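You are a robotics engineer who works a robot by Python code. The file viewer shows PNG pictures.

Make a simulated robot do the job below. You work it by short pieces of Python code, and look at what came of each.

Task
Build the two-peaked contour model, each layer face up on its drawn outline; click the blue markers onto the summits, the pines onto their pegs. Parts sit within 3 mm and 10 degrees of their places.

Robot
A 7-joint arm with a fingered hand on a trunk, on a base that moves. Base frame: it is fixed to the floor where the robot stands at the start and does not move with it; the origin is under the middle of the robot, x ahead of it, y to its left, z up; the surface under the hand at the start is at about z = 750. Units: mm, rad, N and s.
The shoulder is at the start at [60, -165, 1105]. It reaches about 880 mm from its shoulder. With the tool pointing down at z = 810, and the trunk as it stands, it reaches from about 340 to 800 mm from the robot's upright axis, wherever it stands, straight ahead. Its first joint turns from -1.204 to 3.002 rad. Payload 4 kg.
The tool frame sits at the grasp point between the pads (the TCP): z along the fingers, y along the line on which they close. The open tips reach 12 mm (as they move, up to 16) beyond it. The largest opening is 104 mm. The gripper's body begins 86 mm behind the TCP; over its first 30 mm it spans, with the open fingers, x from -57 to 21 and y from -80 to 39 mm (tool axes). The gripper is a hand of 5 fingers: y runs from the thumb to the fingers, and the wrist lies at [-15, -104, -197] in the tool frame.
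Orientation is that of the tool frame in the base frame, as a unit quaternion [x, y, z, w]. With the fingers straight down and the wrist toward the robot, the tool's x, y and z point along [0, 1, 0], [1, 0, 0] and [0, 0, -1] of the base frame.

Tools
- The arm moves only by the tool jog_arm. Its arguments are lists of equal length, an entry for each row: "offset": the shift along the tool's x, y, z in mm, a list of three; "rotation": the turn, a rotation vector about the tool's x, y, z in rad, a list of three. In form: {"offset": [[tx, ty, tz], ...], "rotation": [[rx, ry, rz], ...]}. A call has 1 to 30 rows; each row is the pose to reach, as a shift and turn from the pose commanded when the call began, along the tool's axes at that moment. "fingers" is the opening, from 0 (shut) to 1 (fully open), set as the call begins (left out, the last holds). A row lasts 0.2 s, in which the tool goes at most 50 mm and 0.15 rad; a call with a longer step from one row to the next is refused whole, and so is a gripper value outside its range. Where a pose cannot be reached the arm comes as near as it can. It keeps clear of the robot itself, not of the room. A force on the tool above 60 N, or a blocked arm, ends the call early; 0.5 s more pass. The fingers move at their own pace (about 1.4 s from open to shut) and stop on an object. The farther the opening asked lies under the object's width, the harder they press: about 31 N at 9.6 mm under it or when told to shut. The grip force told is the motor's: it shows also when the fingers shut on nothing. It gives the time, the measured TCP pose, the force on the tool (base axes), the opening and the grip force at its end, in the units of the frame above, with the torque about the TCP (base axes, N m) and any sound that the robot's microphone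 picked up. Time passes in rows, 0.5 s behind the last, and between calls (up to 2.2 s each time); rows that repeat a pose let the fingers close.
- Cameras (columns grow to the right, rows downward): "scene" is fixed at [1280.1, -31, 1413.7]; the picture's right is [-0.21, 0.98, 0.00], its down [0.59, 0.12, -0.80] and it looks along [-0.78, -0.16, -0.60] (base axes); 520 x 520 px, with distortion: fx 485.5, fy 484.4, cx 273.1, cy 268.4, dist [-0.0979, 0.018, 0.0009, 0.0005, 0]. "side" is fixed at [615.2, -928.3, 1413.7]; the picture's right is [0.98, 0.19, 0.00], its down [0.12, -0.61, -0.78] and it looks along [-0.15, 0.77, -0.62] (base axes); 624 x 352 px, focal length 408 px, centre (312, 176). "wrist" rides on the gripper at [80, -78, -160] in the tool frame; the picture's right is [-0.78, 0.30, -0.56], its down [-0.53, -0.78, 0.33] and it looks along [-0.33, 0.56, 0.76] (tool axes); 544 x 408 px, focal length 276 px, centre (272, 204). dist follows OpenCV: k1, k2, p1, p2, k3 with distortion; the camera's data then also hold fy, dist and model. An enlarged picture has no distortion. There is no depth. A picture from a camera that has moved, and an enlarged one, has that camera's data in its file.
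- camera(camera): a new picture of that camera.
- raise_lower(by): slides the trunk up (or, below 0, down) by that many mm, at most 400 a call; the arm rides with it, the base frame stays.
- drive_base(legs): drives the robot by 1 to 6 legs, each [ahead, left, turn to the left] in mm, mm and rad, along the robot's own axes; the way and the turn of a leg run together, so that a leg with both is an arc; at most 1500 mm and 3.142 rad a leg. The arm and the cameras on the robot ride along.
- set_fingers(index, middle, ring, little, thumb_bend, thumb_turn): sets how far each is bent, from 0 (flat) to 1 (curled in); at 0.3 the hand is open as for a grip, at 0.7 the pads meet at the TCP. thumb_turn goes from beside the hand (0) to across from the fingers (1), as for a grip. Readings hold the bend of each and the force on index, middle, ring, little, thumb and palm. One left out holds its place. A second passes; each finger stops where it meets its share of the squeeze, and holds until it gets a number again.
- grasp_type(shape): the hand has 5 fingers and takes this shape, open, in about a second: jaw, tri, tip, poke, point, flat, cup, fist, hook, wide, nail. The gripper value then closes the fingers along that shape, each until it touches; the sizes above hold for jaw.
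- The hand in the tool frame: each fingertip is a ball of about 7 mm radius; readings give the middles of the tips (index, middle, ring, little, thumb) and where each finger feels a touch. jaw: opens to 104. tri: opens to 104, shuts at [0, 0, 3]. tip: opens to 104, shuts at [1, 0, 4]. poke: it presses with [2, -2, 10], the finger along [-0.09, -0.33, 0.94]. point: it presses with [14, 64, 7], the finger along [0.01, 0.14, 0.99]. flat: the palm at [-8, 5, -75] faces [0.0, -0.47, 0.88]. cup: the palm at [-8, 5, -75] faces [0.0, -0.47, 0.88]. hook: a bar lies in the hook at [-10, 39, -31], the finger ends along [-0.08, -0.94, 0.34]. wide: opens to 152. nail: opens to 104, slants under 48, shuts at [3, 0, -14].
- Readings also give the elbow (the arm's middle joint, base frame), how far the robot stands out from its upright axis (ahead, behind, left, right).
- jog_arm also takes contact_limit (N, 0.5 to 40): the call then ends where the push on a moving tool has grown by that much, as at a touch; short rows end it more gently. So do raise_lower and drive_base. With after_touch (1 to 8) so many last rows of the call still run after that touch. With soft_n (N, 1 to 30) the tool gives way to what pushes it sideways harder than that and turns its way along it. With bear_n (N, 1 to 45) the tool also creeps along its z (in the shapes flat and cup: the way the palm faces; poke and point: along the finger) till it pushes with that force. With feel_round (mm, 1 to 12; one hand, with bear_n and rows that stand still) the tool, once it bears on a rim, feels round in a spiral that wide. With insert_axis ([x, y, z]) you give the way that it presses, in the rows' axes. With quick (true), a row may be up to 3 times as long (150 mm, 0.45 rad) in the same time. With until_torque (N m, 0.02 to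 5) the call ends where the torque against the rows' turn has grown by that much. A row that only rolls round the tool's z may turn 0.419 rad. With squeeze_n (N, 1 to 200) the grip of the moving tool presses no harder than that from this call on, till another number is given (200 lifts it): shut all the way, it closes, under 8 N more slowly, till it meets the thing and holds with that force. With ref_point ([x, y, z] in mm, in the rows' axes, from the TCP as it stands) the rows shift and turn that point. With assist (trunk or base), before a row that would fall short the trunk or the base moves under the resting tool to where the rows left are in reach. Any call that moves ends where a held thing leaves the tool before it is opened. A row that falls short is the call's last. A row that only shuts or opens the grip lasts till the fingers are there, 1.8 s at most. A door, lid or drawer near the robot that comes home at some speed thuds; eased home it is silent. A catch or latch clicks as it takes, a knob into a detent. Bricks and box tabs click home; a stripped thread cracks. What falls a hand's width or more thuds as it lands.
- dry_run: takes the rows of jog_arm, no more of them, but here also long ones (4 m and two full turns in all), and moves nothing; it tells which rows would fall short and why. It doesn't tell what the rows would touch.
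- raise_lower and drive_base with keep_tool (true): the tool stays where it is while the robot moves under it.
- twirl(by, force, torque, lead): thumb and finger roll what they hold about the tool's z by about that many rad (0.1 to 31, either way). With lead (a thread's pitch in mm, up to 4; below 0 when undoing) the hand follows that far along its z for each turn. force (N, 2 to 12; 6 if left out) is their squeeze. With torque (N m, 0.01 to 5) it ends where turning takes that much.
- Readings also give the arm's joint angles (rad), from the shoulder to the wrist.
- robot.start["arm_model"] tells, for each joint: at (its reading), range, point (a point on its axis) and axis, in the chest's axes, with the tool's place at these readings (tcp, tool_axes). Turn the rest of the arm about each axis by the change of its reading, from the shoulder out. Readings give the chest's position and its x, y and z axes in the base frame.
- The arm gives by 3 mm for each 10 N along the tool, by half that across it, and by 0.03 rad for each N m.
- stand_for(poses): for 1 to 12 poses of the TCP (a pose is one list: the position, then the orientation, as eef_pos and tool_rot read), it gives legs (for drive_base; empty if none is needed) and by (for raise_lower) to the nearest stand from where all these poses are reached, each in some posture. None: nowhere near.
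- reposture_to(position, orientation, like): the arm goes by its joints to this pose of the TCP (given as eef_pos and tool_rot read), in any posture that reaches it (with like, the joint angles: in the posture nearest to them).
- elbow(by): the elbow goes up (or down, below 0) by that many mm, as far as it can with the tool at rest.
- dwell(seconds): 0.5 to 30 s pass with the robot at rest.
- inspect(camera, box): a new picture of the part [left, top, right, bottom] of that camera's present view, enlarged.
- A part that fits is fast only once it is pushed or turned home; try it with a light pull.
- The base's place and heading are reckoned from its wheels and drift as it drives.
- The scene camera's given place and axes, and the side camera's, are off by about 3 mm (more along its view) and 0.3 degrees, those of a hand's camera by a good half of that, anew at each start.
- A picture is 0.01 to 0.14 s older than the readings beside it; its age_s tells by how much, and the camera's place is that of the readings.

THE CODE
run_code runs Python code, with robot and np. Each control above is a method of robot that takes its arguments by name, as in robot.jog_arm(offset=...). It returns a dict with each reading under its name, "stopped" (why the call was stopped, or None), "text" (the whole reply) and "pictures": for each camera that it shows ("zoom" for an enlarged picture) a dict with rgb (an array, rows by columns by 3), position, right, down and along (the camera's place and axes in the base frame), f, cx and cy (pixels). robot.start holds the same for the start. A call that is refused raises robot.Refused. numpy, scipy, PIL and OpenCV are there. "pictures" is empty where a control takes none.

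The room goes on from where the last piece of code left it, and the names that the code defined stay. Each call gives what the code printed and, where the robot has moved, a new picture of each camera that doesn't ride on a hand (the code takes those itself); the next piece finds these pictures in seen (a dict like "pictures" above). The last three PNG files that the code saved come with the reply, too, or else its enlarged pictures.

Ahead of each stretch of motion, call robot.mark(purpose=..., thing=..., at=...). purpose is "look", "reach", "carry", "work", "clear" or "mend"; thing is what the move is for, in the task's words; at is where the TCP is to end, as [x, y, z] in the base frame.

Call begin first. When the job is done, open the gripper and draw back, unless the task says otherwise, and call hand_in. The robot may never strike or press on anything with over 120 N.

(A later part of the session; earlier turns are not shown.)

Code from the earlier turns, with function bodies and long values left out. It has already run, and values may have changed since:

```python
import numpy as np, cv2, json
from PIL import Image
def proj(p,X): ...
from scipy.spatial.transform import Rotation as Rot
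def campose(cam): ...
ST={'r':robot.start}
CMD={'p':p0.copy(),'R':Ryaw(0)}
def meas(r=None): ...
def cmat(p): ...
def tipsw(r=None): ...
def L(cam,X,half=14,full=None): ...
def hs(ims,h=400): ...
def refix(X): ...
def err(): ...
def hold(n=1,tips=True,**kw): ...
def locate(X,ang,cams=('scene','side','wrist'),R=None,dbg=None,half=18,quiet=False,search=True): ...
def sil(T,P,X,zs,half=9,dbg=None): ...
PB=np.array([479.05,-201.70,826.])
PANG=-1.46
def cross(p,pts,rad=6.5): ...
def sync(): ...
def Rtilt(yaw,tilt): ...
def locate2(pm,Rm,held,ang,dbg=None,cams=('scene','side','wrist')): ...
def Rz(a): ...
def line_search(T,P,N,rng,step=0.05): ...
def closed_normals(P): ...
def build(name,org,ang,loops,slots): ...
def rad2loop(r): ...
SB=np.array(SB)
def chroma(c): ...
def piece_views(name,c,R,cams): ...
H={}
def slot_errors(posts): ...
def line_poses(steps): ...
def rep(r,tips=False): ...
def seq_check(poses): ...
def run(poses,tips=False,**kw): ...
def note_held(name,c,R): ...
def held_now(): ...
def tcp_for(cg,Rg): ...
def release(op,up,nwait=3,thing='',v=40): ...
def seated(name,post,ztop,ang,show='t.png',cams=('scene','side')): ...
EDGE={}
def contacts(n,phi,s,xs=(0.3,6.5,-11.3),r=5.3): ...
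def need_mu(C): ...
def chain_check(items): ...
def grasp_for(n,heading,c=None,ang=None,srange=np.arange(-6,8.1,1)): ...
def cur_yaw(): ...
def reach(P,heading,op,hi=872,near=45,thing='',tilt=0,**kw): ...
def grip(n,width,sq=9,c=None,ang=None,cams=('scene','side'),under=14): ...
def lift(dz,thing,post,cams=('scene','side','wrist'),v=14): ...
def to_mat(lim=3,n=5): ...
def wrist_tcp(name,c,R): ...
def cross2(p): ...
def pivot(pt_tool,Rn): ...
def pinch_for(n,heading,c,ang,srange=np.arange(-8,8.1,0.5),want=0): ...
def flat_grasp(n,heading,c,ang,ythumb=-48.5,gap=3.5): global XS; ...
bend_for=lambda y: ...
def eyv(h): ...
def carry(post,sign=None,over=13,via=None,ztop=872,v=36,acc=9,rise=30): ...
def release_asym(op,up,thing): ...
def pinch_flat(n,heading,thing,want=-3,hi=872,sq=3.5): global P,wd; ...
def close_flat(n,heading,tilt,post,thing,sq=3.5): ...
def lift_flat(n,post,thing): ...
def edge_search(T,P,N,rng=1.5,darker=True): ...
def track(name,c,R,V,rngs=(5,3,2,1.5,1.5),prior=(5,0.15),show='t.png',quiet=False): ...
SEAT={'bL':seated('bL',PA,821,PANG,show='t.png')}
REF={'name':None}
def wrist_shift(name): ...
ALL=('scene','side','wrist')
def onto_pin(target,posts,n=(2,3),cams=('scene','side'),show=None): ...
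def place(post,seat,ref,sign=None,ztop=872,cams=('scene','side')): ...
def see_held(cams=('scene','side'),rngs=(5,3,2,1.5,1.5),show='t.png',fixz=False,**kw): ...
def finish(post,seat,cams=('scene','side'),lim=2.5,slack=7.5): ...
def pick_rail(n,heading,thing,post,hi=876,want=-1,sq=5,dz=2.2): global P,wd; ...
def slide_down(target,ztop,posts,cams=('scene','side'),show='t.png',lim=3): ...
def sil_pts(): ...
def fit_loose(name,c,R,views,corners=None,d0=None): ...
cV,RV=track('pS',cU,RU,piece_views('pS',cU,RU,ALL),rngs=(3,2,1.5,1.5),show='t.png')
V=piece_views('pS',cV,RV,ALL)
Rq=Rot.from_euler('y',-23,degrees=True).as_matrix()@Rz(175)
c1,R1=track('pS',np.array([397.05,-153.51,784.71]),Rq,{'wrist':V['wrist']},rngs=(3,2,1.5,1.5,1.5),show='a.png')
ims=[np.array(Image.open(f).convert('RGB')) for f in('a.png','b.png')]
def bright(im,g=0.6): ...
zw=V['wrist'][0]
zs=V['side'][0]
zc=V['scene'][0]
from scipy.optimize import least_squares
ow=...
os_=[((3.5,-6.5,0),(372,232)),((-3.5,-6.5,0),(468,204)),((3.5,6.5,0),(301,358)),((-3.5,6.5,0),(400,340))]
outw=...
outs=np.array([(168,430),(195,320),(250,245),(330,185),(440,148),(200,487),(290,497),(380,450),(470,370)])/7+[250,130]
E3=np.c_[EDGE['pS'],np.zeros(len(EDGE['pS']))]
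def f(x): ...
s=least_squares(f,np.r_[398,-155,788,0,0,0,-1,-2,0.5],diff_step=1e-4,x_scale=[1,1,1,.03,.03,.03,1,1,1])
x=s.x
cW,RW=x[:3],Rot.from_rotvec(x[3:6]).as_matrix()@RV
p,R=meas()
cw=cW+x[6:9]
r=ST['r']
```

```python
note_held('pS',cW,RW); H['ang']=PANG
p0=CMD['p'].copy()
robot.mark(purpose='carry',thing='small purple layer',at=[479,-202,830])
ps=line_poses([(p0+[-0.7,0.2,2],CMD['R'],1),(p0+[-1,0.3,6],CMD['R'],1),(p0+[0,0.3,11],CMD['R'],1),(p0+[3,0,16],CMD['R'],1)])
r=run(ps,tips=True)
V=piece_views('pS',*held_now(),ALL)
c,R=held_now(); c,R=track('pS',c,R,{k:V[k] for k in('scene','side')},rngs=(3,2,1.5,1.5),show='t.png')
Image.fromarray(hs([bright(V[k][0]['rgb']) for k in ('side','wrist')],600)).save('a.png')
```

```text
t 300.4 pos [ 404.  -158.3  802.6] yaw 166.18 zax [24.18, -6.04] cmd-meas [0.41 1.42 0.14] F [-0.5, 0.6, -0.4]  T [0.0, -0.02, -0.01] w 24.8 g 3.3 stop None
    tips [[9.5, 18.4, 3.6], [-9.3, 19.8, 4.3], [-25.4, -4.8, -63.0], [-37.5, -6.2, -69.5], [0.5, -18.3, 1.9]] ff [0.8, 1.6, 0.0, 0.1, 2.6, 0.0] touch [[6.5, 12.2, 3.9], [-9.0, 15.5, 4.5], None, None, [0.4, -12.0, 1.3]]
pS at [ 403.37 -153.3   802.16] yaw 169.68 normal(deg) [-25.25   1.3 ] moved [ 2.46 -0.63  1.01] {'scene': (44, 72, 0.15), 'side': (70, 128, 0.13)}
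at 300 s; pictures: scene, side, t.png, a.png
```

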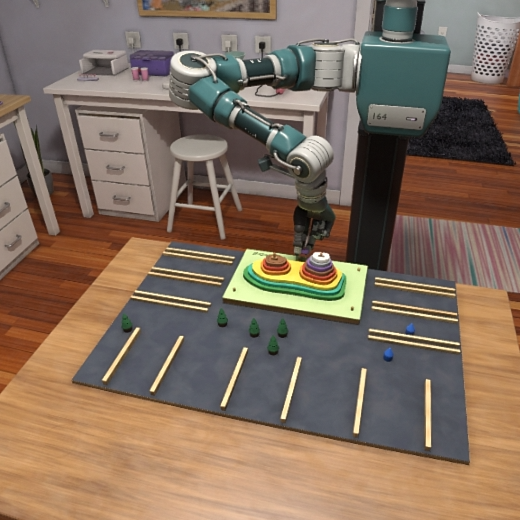

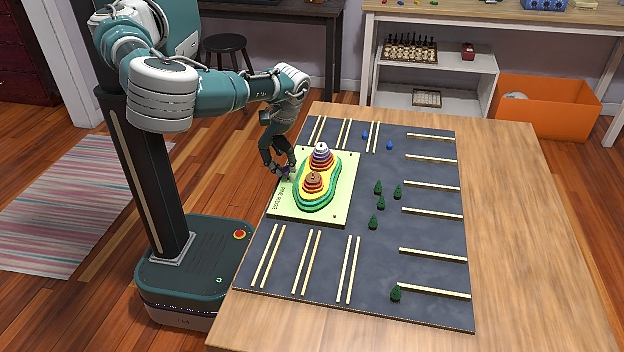

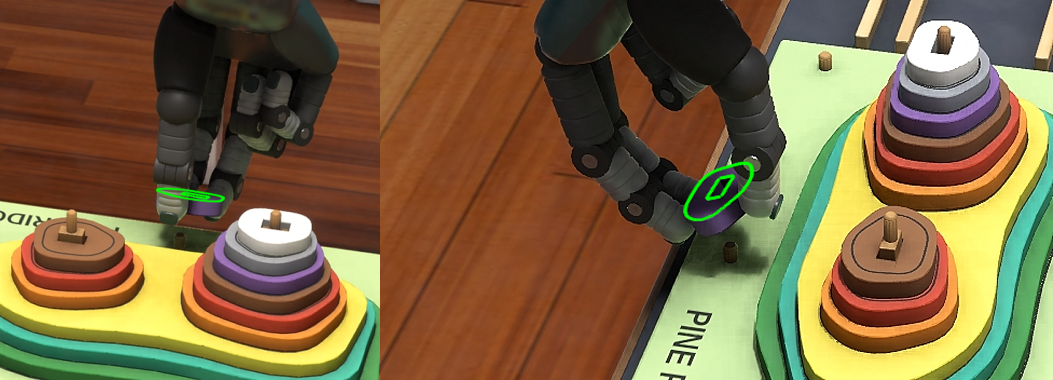

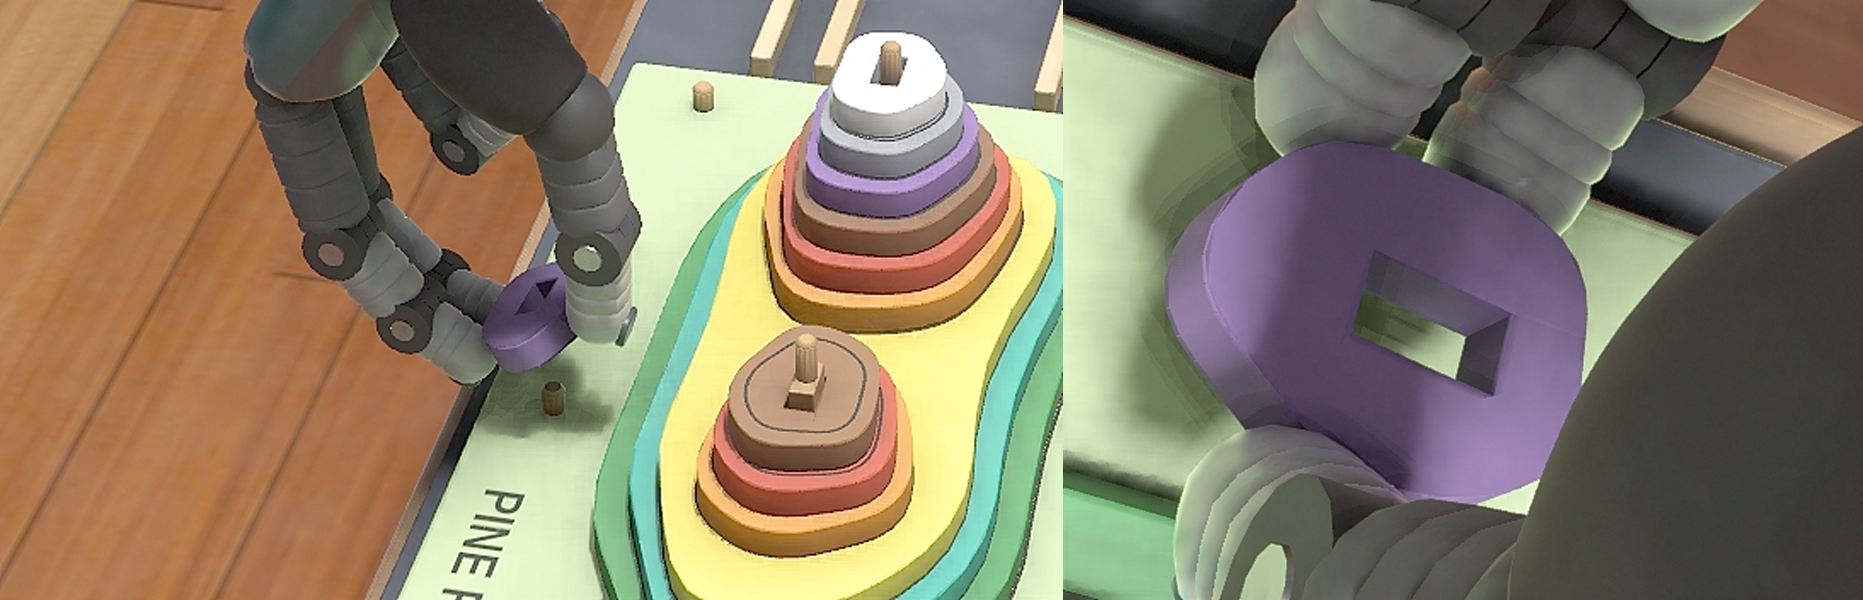

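```python
note_held('pS',c,R); H['ang']=PANG; REF['name']='bS'
print('in tool',H['c'],np.round(H['R'],2))
r=carry(PB,-1,ztop=868,v=34,acc=8,rise=20)
c,R=see_held(cams=ALL,rngs=(5,4,3,2,1.5,1.5),show='a.png'); E=np.array(slot_errors([PB]))
```

```text
in tool [-3.24  1.94 -0.26] [[ 0.06  1.    0.07]
 [ 1.   -0.06  0.  ]
 [ 0.    0.07 -1.  ]]
t 306.6 pos [ 476.3 -199.4  850.9] yaw -4.55 zax [0.39, 3.63] cmd-meas [ 1.08  1.09 -0.92] F [-0.3, 0.3, -0.7]  T [-0.01, 0.0, -0.03] w 22.1 g 3.5 stop None
    tips [[9.5, 18.4, 3.6], [-8.1, 19.8, 3.8], [-25.3, -5.0, -62.2], [-36.0, -7.5, -67.0], [2.1, -18.8, 2.7]] ff [1.2, 1.2, 0.1, 0.0, 2.5, 0.0] touch [[7.6, 12.6, 3.8], [-9.2, 13.8, 3.6], None, None, [1.7, -11.9, 3.1]]
bS at [ 478.78 -201.05  821.24] yaw -2.08 normal(deg) [0.01 0.04] moved [0.13 0.16 0.2 ] {'wrist': (46, 50, 0.05)}
pS at [ 479.41 -201.68  847.78] yaw -5.96 normal(deg) [-3.53  6.37] moved [ 0.36  0.02 -2.22] {'scene': (15, 66, 0.14), 'side': (46, 82, 0.14), 'wrist': (74, 151, 0.15)}
   slot underside minus post shoulder [ 0.87 -0.84 13.85]
   yaw error -4.50
at 307 s; pictures: scene, side, a.png
```

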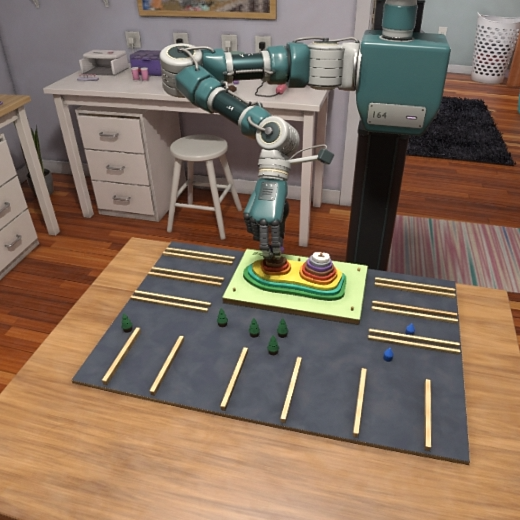

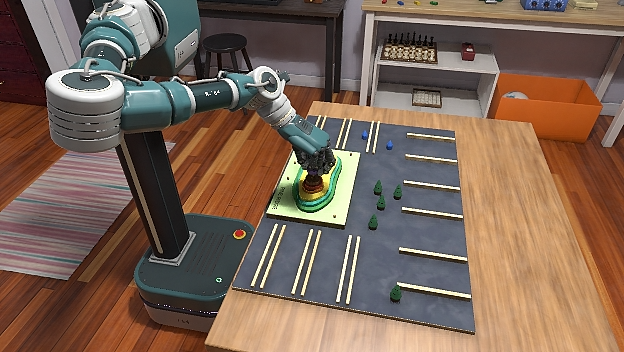

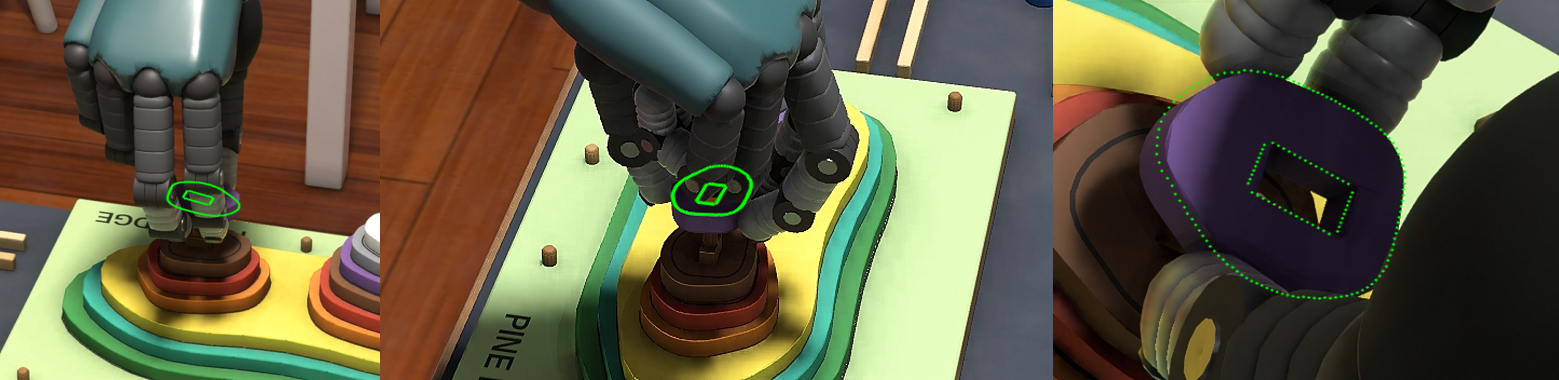

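```python
cH=np.array([479.05,-201.7,849.5])
wf=campose('wrist')
V={k:[L(k,cH,24,wf if k=='wrist' else None)] for k in ALL}
zw=V['wrist'][0]; zs=V['side'][0]; zc=V['scene'][0]
Image.fromarray(cv2.resize(bright(zw['rgb'],0.5),None,fx=2.5,fy=2.5,interpolation=cv2.INTER_CUBIC)).save('a.png')
Image.fromarray(np.hstack([cv2.resize(bright(zs['rgb'])[130:260,245:385],None,fx=7,fy=7,interpolation=cv2.INTER_CUBIC),cv2.resize(bright(zc['rgb'])[220:350,190:330],None,fx=7,fy=7,interpolation=cv2.INTER_CUBIC)])).save('b.png')
print(SEAT['bS'])
```

```text
(array([ 478.65, -201.22,  821.04]), array([[ 1.  ,  0.04,  0.  ],
       [-0.04,  1.  ,  0.  ],
       [-0.  , -0.  ,  1.  ]]))
at 307 s; pictures: a.png, b.png
```

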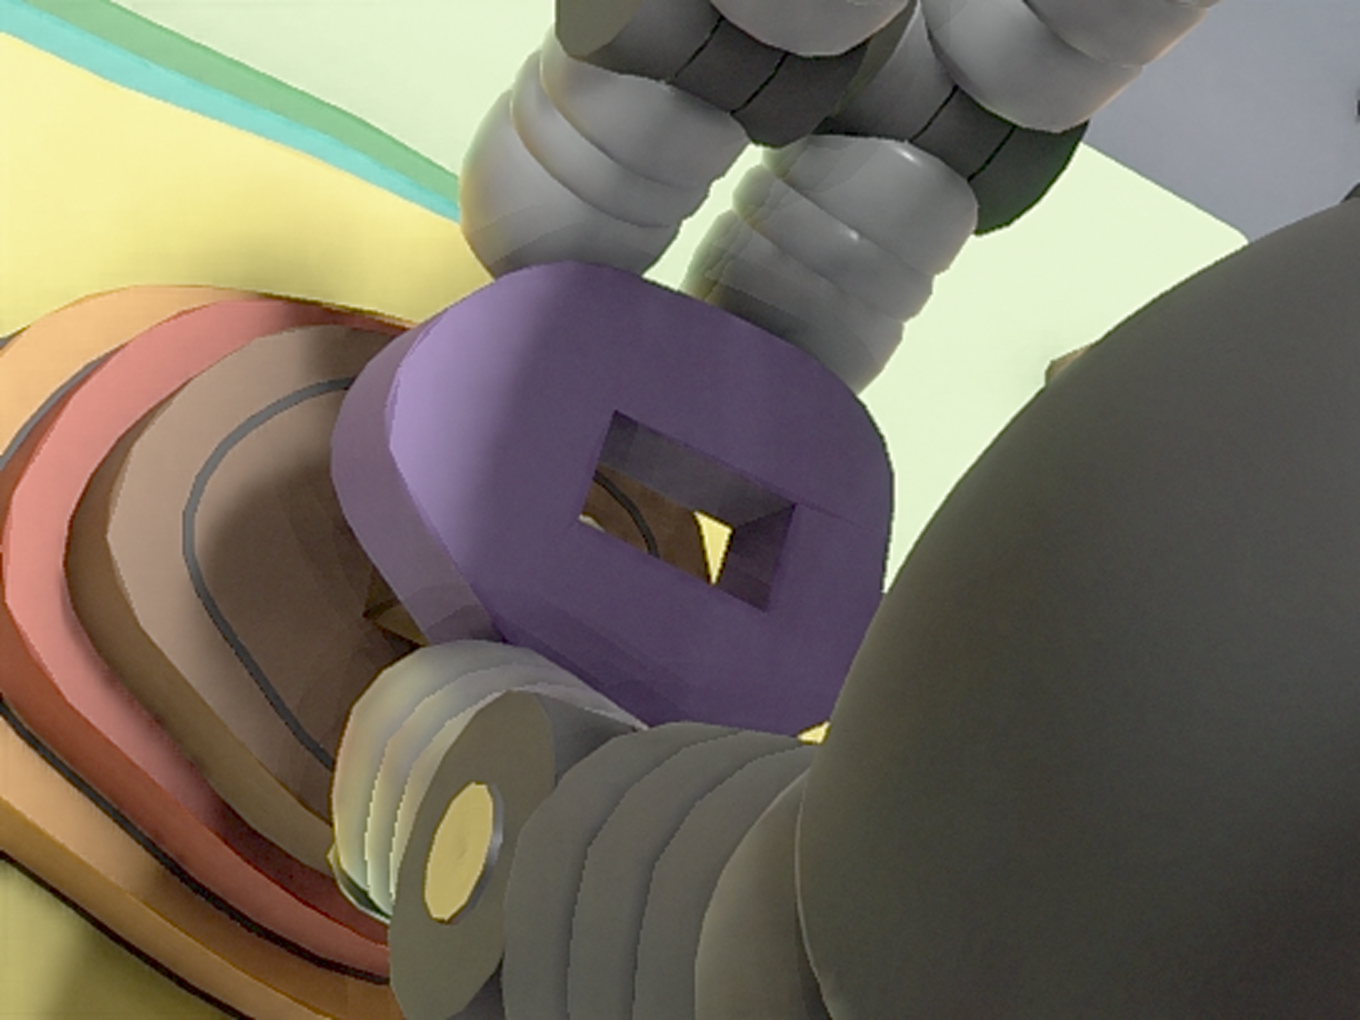

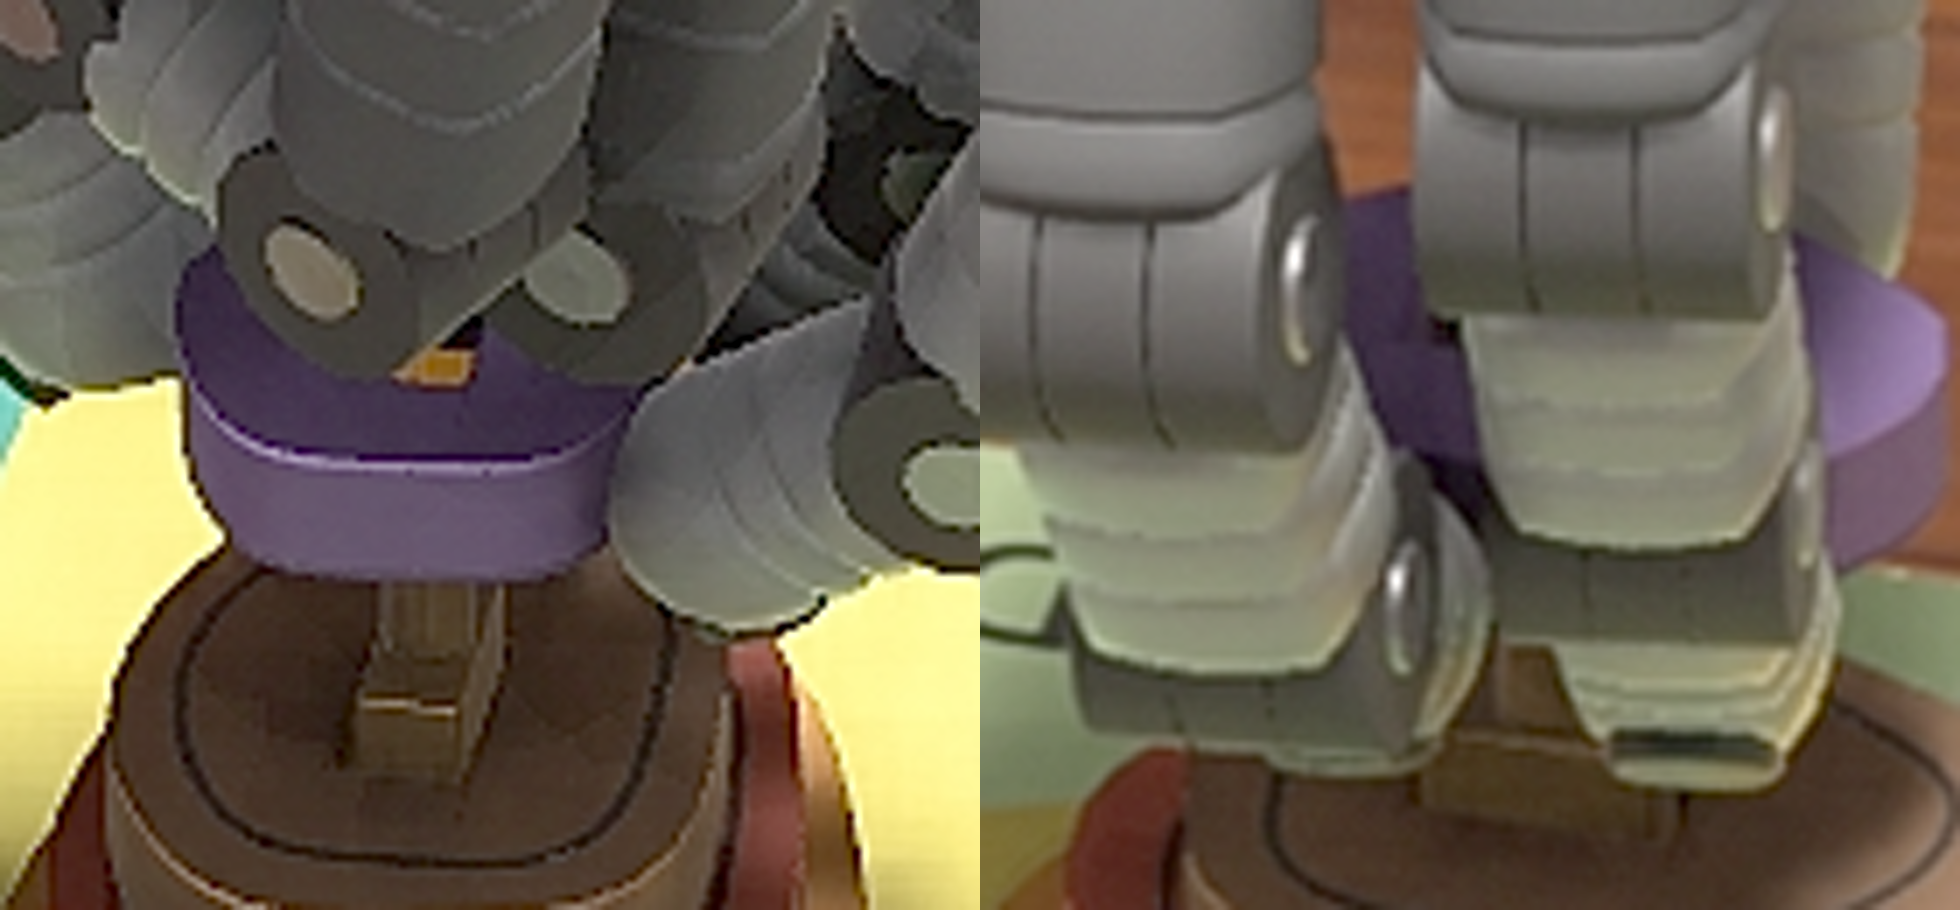

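```python
def manual_fit(name,c0,R0_,pts,outl,shift,sp=0.4):
    E3=np.c_[EDGE[name],np.zeros(len(EDGE[name]))]
    def f(x):
        R=Rot.from_rotvec(x[3:6]).as_matrix()@R0_; c=x[:3]; out=[]
        for z,P,u in pts:
            s=x[6:9] if z['cam']=='wrist' else 0; k=np.linalg.norm(c-z['position'])/z['f']/0.2
            out+=list((proj(z,c+s+R@np.array(P))-np.array(u))*k)
        for z,dz,o in outl:
            s=x[6:9] if z['cam']=='wrist' else 0; k=np.linalg.norm(c-z['position'])/z['f']/0.2
            Q=proj(z,c+s+(E3+[0,0,dz])@R.T); t=np.linspace(0,len(Q),4000,endpoint=False); Q=np.stack([np.interp(t,np.arange(len(Q)),Q[:,j],period=len(Q)) for j in(0,1)],-1)
            out+=[np.linalg.norm(Q-q,axis=1).min()*k for q in o]
        return np.r_[out,(x[6:9]+shift)/sp]
    s=least_squares(f,np.r_[c0,0.001,0.001,0.001,-shift+0.01],x_scale=[1,1,1,.03,.03,.03,1,1,1],loss='soft_l1'); x=s.x
    c,R=x[:3],Rot.from_rotvec(x[3:6]).as_matrix()@R0_
    print(c,'yaw %.2f'%np.degrees(np.arctan2(R[1,0],R[0,0])),'normal',np.degrees(R[:2,2]),'shift',-x[6:9],'res',np.round(s.fun,1)); return c,R
W_=lambda p:np.array(p)/2.5; S_=lambda p:np.array(p)/7+[245,130]; C_=lambda p:(np.array(p)-[980,0])/7+[190,220]
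pts=[(zw,(3.5,6.5,0),W_((615,410))),(zw,(3.5,-6.5,0),W_((796,503))),(zw,(-3.5,-6.5,0),W_((767,611))),(zw,(-3.5,6.5,0),W_((578,517))),(zw,(3.5,-6.5,-8),W_((731,529))),(zs,(3.5,-6.5,0),S_((468,386)))]
outl=[(zw,0,W_([(570,262),(660,284),(760,329),(850,390),(888,450),(890,560),(500,278),(430,320),(393,390),(395,465),(440,545),(490,620)])),
      (zw,-8,W_([(340,405),(332,470),(360,545),(410,622)])),
      (zs,0,S_([(175,310),(200,400),(270,455),(400,463),(520,460),(600,430)])),
      (zs,-8,S_([(230,545),(300,577),(420,581),(540,579),(590,550)])),
      (zc,0,C_([(1800,232),(1900,288),(1945,350),(1900,420),(1830,455),(1400,188),(1440,455)])),
      (zc,-8,C_([(1920,520),(1850,565)]))]
c,R=manual_fit('pS',cH,Rz(-3),pts,outl,-np.array([0.13,0.16,0.2]))
note_held('pS',c,R); slot_errors([PB]); print('in tool',H['c'],np.round(H['R'],3))
print('tips in piece',(CMD['p']+(np.array(ST['r']['fingertips'])[[0,1,4]]+[0,0,1.1])@CMD['R'].T-c)@R)
```

```text
[ 478.64 -202.02  849.11] yaw -1.84 normal [-1.55  0.37] shift [-0.17 -0.49 -0.77] res [-0.6  0.1 -0.7 -0.2 -1.  -0.6  0.2  0.2 -1.   0.2 -2.9  0.2  0.2  0.1  0.2  0.4  0.   0.9  0.4  1.7  0.4  0.5  0.1  0.7  1.1  0.   0.3  1.8  0.4  0.3  1.5
  0.   0.6  0.4  0.4  0.8  0.1  0.6  1.2  1.2  0.6  0.3  1.4  1.3  0.1  0.1  1.3  2.2  0.1  0.8  1.4]
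   slot underside minus post shoulder [-0.18 -0.37 15.11]
   yaw error -0.38
in tool [-3.65  1.56  0.6 ] [[ 0.05  1.    0.08]
 [ 1.   -0.05 -0.03]
 [-0.02  0.08 -1.  ]]
tips in piece [[ 17.39  12.59  -3.51]
 [ 17.88  -4.98  -5.12]
 [-20.11   6.98  -2.19]]
at 307 s; pictures: none, as the robot has not moved
```

```python
pg=CMD['p']+[0.25,0.35,0]; Rg=CMD['R']
ps=line_poses([(pg+[0,0,-2],Rg,1),(pg+[0,0,-12],Rg,3),(pg+[0,0,-20.1],Rg,3)])
r=run(ps,contact_limit=2,tips=True)
c,R=held_now(); print(c)
wf=campose('wrist')
V={k:[L(k,c,24,wf if k=='wrist' else None)] for k in ALL}
zw=V['wrist'][0]; zs=V['side'][0]; zc=V['scene'][0]
Image.fromarray(hs([bright(zw['rgb'],0.5),cv2.resize(bright(zs['rgb'])[120:250,245:385],None,fx=5,fy=5,interpolation=cv2.INTER_CUBIC),cv2.resize(bright(zc['rgb'])[210:340,190:330],None,fx=5,fy=5,interpolation=cv2.INTER_CUBIC)],650)).save('a.png')
```

```text
t 308.6 pos [ 478.5 -199.   834.6] yaw -4.55 zax [0.39, 3.79] cmd-meas [-0.87  1.04 -1.  ] F [0.5, 0.5, 1.1]  T [0.0, 0.01, -0.04] w 23.5 g 4.4 stop stopped in row 7: the force on the tool changed by as much as was asked; the commanded pose now lies on the row's line, as far along as the tool got
    tips [[7.9, 18.3, 4.2], [-8.3, 19.3, 4.0], [-25.3, -5.0, -62.2], [-35.9, -7.5, -68.3], [1.1, -17.2, 1.2]] ff [1.9, 2.1, 0.0, 0.0, 3.7, 0.0] touch [[5.5, 12.9, 2.9], [-9.4, 14.2, 5.0], None, None, [0.3, -10.1, 1.7]]
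[ 478.89 -201.67  832.73]
at 309 s; pictures: scene, side
```

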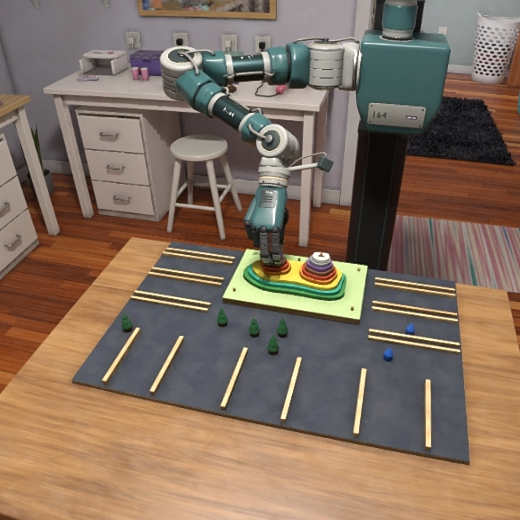

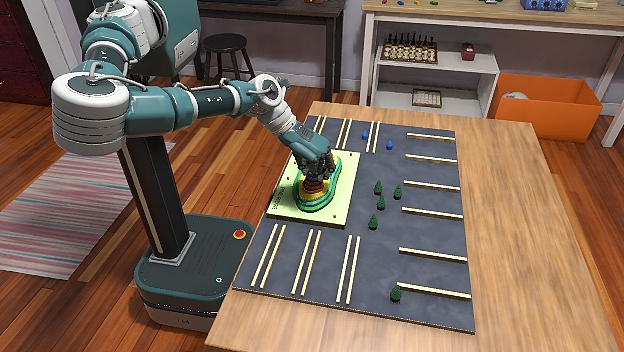

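View /workdir/runs/start0/a.png

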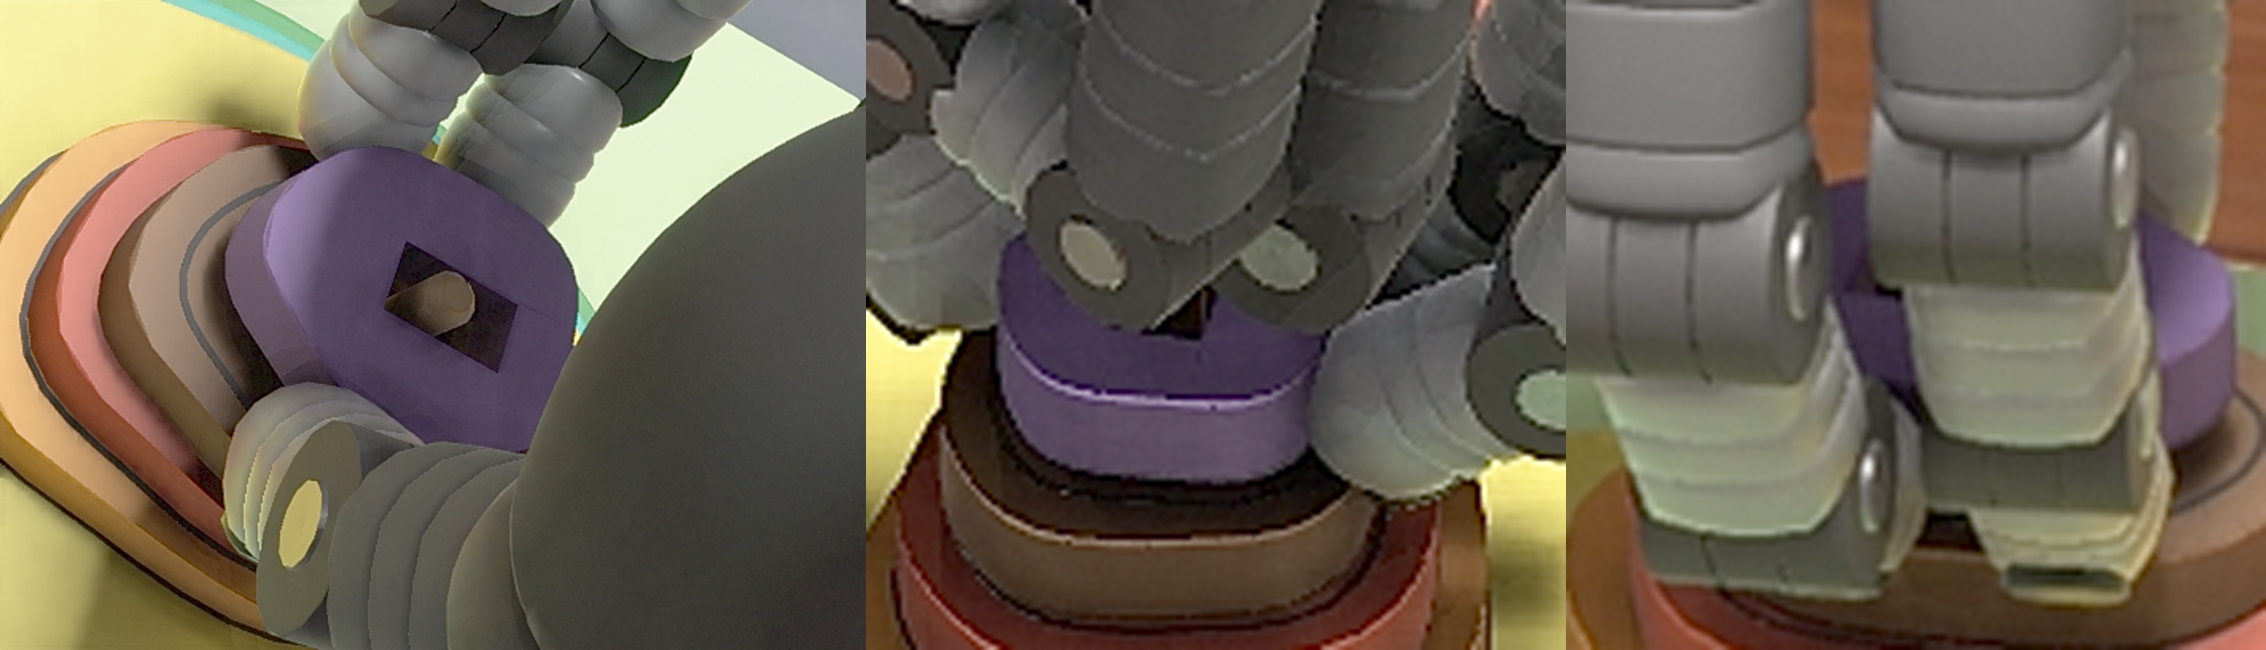

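```python
m1=np.array([650.98,46.75,757.1]); m2=np.array([577.38,86.12,757.1])
def ring(z,c,r,h,im,col=(255,0,255),R=np.eye(3),n=36):
    a=np.linspace(0,2*np.pi,n,endpoint=False)
    for u,v in proj(z,c+np.c_[r*np.cos(a),r*np.sin(a),np.full(n,h)]@R.T): cv2.circle(im,(int((u-.5)*16),int((v-.5)*16)),10,col,-1,cv2.LINE_AA,4)
    return im
def crop(z,X,half,k=1):
    u,v=proj(z,X); d=(X-z['position'])@z['along']; h=int(half*z['f']/d); return lambda im: im[max(0,int(v)-h):int(v)+h,max(0,int(u)-h):int(u)+h]
ims=[]
for m in(m1,m2):
    for cam in('scene','side'):
        z=L(cam,m+[0,0,10],30); im=bright(z['rgb'],0.7)
        for r_,h in((8.5,0),(8.5,11.5),(0.3,25.5)): ring(z,m,r_,h,im)
        ims.append(crop(z,m+[0,0,10],32)(im))
Image.fromarray(hs(ims,520)).save('a.png')
# top view of the rails at their upper face
def topview(z,x0,x1,y0,y1,h,s=8):
    X,Y=np.meshgrid(np.arange(x0,x1,1/s),np.arange(y1,y0,-1/s)); uv=proj(z,np.c_[X.ravel(),Y.ravel(),np.full(X.size,h)]).reshape(X.shape+(2,)).astype(np.float32)-0.5
    im=cv2.remap(z['rgb'],uv[...,0],uv[...,1],cv2.INTER_CUBIC)
    for x in range(int(np.ceil(x0/10))*10,int(x1),10): cv2.line(im,(int((x-x0)*s),0),(int((x-x0)*s),10),(255,0,0),1); cv2.putText(im,str(x),(int((x-x0)*s)-14,24),0,0.45,(255,0,0),1)
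    for y in range(int(np.ceil(y0/10))*10,int(y1),10): cv2.line(im,(0,int((y1-y)*s)),(10,int((y1-y)*s)),(255,0,0),1); cv2.putText(im,str(y),(12,int((y1-y)*s)+4),0,0.45,(255,0,0),1)
    return im
Image.fromarray(np.hstack([topview(L(cam,m2+[10,0,8],60),530,630,40,130,765.1) for cam in('scene','side')])).save('b.png')
```

```text
at 309 s; pictures: b.png
```

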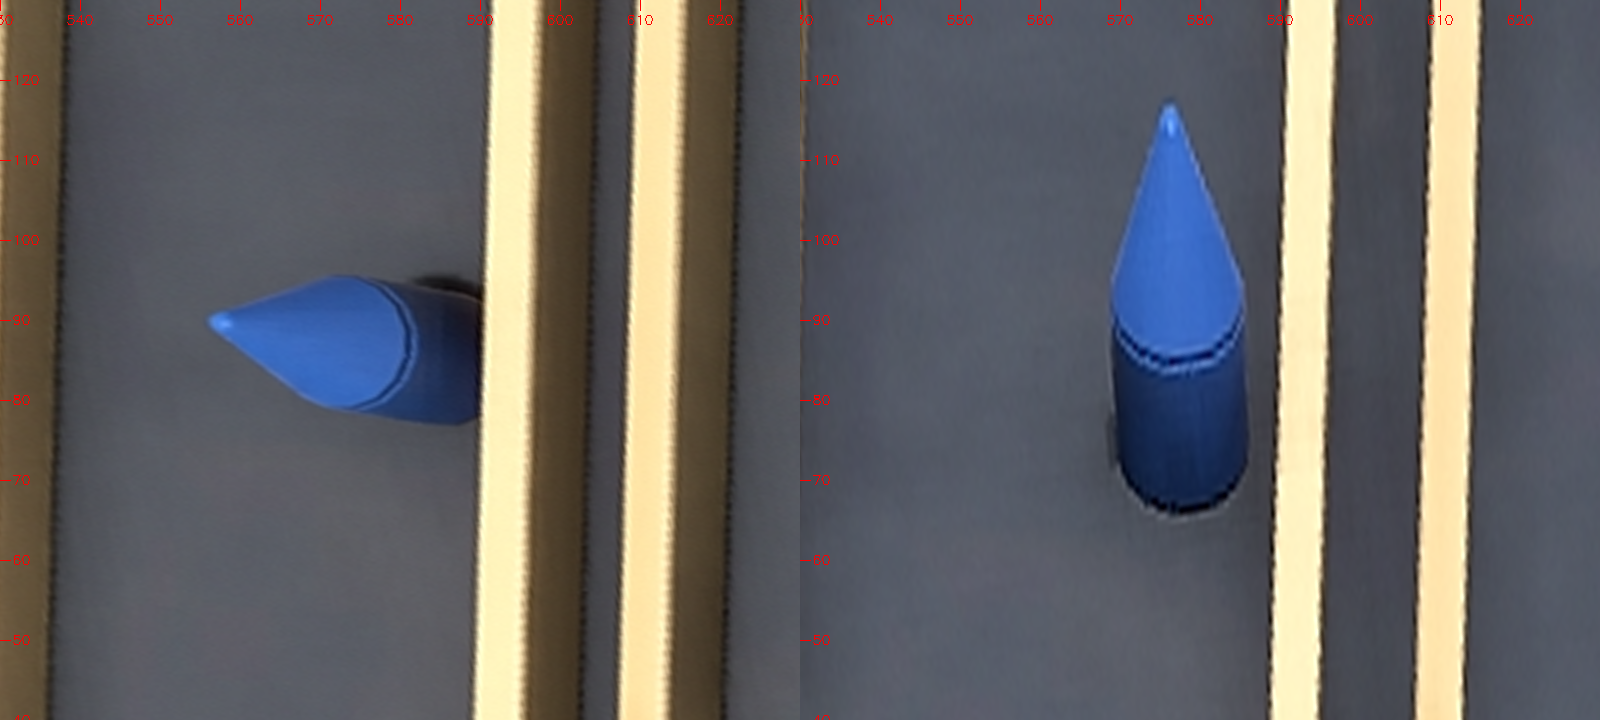

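View /workdir/runs/start0/a.png

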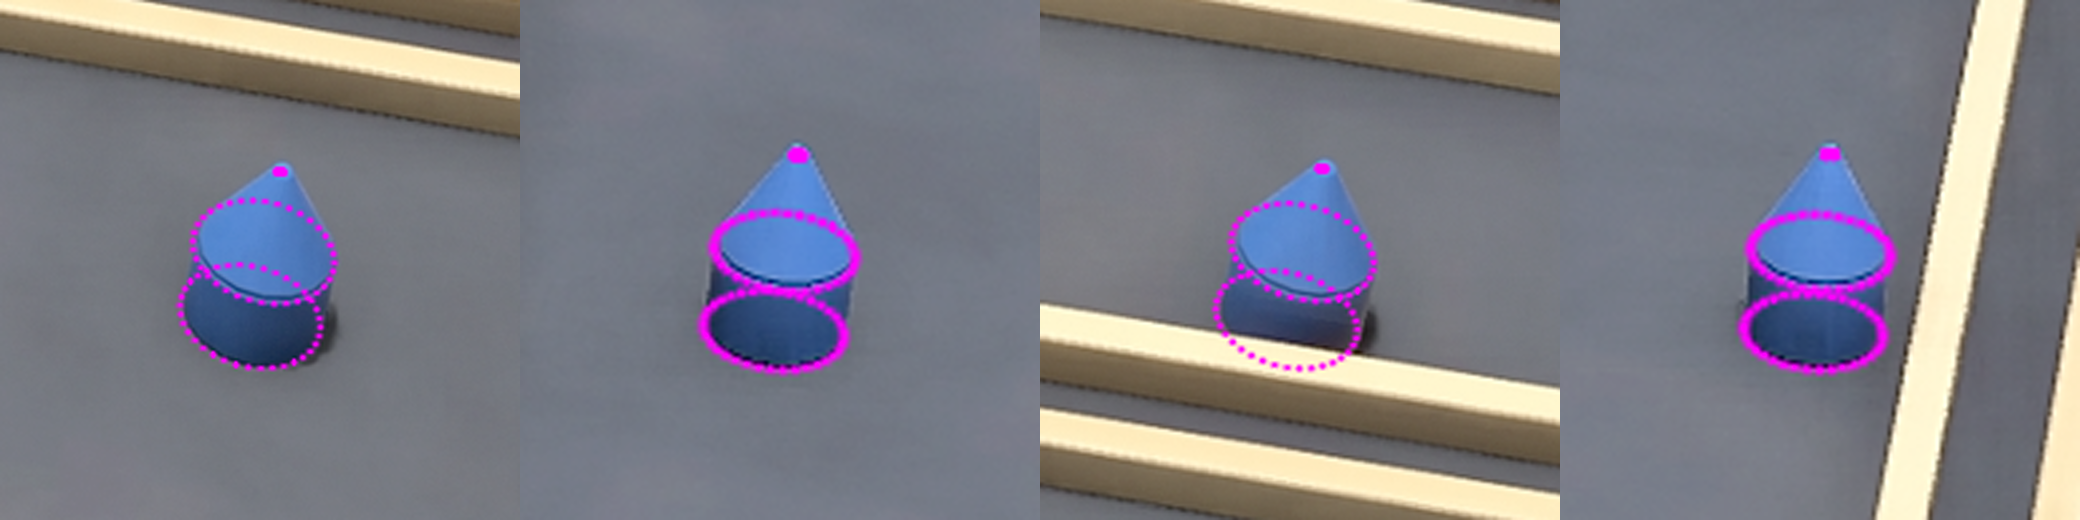

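```python
r=release(35/104,36,nwait=3,thing='small purple layer')
SEAT['pS']=seated('pS',PB,829,PANG,cams=('scene','side'))
print(SEAT.keys())
```

```text
t 311.3 pos [ 477.7 -198.5  869.8] yaw -4.55 zax [0.39, 3.63] cmd-meas [-0.07  0.54 -0.2 ] F [-0.2, 0.6, -0.2]  T [0.0, -0.01, 0.01] w 34.5 g 0.0 stop None
pS at [ 479.43 -201.87  829.13] yaw -0.57 normal(deg) [-0.76  0.34] moved [ 0.38 -0.17  0.13] {'scene': (134, 150, 0.11), 'side': (125, 160, 0.11)}
dict_keys(['bL', 'pL', 'rS', 'bS', 'gray', 'white', 'pS'])
at 311 s; pictures: scene, side, t.png
```

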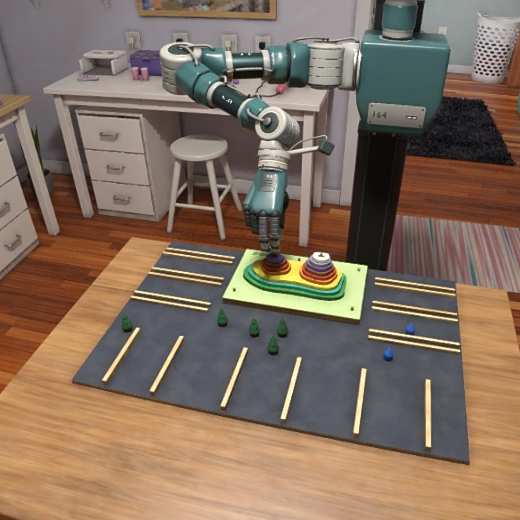

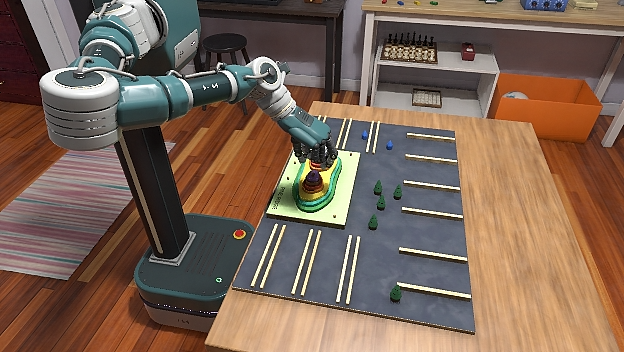

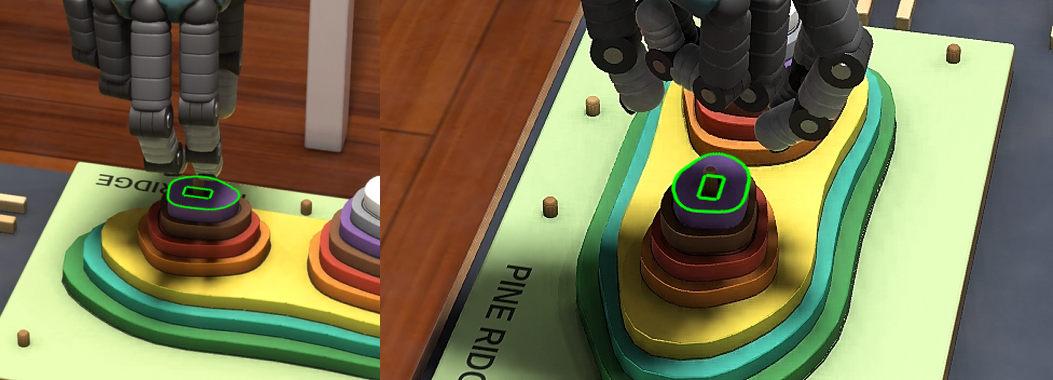

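```python
ANG=np.linspace(0,2*np.pi,48,endpoint=False); CIRC=np.c_[np.cos(ANG),np.sin(ANG)]
def rings(profile): return np.vstack([np.c_[CIRC*r,np.full(len(CIRC),h)] for r,h in profile])
SHAPE={'marker':[[(8.45,0),(8.45,11.8)],[(8.0,12),(1.1,25.6),(0.6,26.2)]]}
def hull_sd(Q,pts):
    h=cv2.convexHull(Q.astype(np.float32),returnPoints=False)[:,0]; P=Q[h]; e=np.roll(P,-1,0)-P; n=np.c_[e[:,1],-e[:,0]]; n/=np.linalg.norm(n,axis=1)[:,None]+1e-12
    n*=np.sign(((P-P.mean(0))*n).sum(1))[:,None]
    return (pts@n.T-(P*n).sum(1)).max(1)
def rev_sd(z,c,R,parts,pts):
    k=((c-z['position'])@z['along'])/z['f']
    return np.min([hull_sd(proj(z,c+rings(p)@R.T),pts) for p in parts],0)*k
def score(im,kind):
    x=im.astype(np.float32)+3; s=x.sum(2)
    if kind=='marker': return (x[...,2]-x[...,0])/s
    return (x[...,1]-np.maximum(x[...,0],x[...,2]))/s
def contour_pts(z,kind,c,R,thr,margin=5,up_=3):
    S=cv2.resize(cv2.GaussianBlur(score(z['rgb'],kind),(0,0),0.7),None,fx=up_,fy=up_,interpolation=cv2.INTER_CUBIC)
    m=(S>thr).astype(np.uint8)
    cs,_=cv2.findContours(m,cv2.RETR_EXTERNAL,cv2.CHAIN_APPROX_NONE)
    cs=[k[:,0] for k in cs if len(k)>25]
    if not cs: return np.zeros((0,2))
    P=(np.vstack(cs)+0.5)/up_; h,w=z['rgb'].shape[:2]; P=P[(P[:,0]>2)&(P[:,1]>2)&(P[:,0]<w-2)&(P[:,1]<h-2)]
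    P=P[abs(rev_sd(z,c,R,SHAPE[kind],P))<margin]
    return P[::max(1,len(P)//160)]
def show_rev(V,kind,c,R,PT=None,shift=np.zeros(3),name='t.png',extra=None,half=30):
    ims=[]
    for cam,z in V.items():
        im=bright(z['rgb'],0.65); cc=c-(shift if cam=='wrist' else 0); k=3
        im=cv2.resize(im,None,fx=k,fy=k,interpolation=cv2.INTER_CUBIC)
        for p in SHAPE[kind]:
            Q=proj(z,cc+rings(p)@R.T); h=cv2.convexHull(((Q*k-.5)*16).astype(np.int32)); cv2.polylines(im,[h],True,(255,255,0),1,cv2.LINE_AA,4)
        if PT is not None:
            for u,v in PT[cam]: cv2.circle(im,(int(u*k),int(v*k)),1,(255,0,0),-1)
        if extra is not None:
            for u,v in proj(z,extra-(shift if cam=='wrist' else 0)): cv2.circle(im,(int(u*k),int(v*k)),1,(255,0,255),-1)
        X=cc+R[:,2]*SHAPE[kind][-1][-1][1]*0.35; u,v=proj(z,X)*k; hh=int(half*z['f']*k/((X-z['position'])@z['along']))
        ims.append(im[max(0,int(v)-hh):int(v)+hh,max(0,int(u)-hh):int(u)+hh])
    if name: Image.fromarray(hs(ims,600)).save(name)
    return ims
THR={'marker':0.2,'pine':0.12}
def rev_views(kind,c,R,cams):
    wf=campose('wrist') if 'wrist' in cams else None; hgt=SHAPE[kind][-1][-1][1]
    V={k:L(k,c+R[:,2]*hgt*0.4,hgt*0.6+10,wf if k=='wrist' else None) for k in cams}
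    return {k:v for k,v in V.items() if v is not None}
def rev_fit(kind,c,R,V,shift=np.zeros(3),sp=0.3,ptilt=0.1,ppos=(4,4,4),name='t.png',margin=5,quiet=False,extra=None):
    c0,R0_=np.array(c,float),np.array(R); x=np.r_[c0,0,0,shift]
    PT={cam:contour_pts(z,kind,c0-(shift if cam=='wrist' else 0),R0_,THR[kind],margin) for cam,z in V.items()}
    def res(x):
        R=Rot.from_rotvec([x[3],x[4],0]).as_matrix()@R0_
        return np.concatenate([rev_sd(z,x[:3]-(x[5:] if cam=='wrist' else 0),R,SHAPE[kind],PT[cam]) for cam,z in V.items() if len(PT[cam])])
    tag=np.concatenate([[cam]*len(PT[cam]) for cam in V if len(PT[cam])])
    x0=x.copy(); ps=np.r_[ppos,ptilt,ptilt,[sp]*3]; st=np.array([.02]*3+[.001]*2+[.02]*3)
    for sc in (2,2,1,1,0.5,0.5,0.3,0.3,0.2,0.2,0.2,0.2):
        r_=res(x); J=np.stack([(res(x+np.eye(8)[i]*st[i])-r_)/st[i] for i in range(8)],1)
        w=np.where(r_<0,1/(1+(r_/sc)**2)**2,1/(1+(r_/sc)**2))/0.5**2
        x=x+np.linalg.solve(J.T@(J*w[:,None])+np.diag(1/ps**2),-J.T@(w*r_)-(x-x0)/ps**2)
    r_=res(x); c=x[:3]; R=Rot.from_rotvec([x[3],x[4],0]).as_matrix()@R0_
    info={cam:(int((abs(r_[tag==cam])<0.3).sum()),int((tag==cam).sum()),int((r_[tag==cam]>0.5).sum())) for cam in V}
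    if not quiet: print(kind,'at',c,'axis(deg)',np.degrees(R[:2,2]),'moved',c-c0,'shift',x[5:],info)
    if name: show_rev(V,kind,c,R,PT,x[5:],name,extra,half=SHAPE[kind][-1][-1][1]*0.6+10)
    return c,R
for m,n in((m1,'a.png'),(m2,'b.png')):
    V=rev_views('marker',m,np.eye(3),('scene','side')); rev_fit('marker',m,np.eye(3),V,name=n)
```

```text
marker at [651.08  46.74 757.44] axis(deg) [-0.34  0.74] moved [ 0.1  -0.01  0.34] shift [0. 0. 0.] {'scene': (153, 199, 0), 'side': (177, 212, 0)}
marker at [577.54  86.65 757.24] axis(deg) [-0.94 -0.48] moved [0.16 0.53 0.14] shift [0. 0. 0.] {'scene': (98, 180, 0), 'side': (148, 203, 0)}
at 311 s; pictures: a.png, b.png
```

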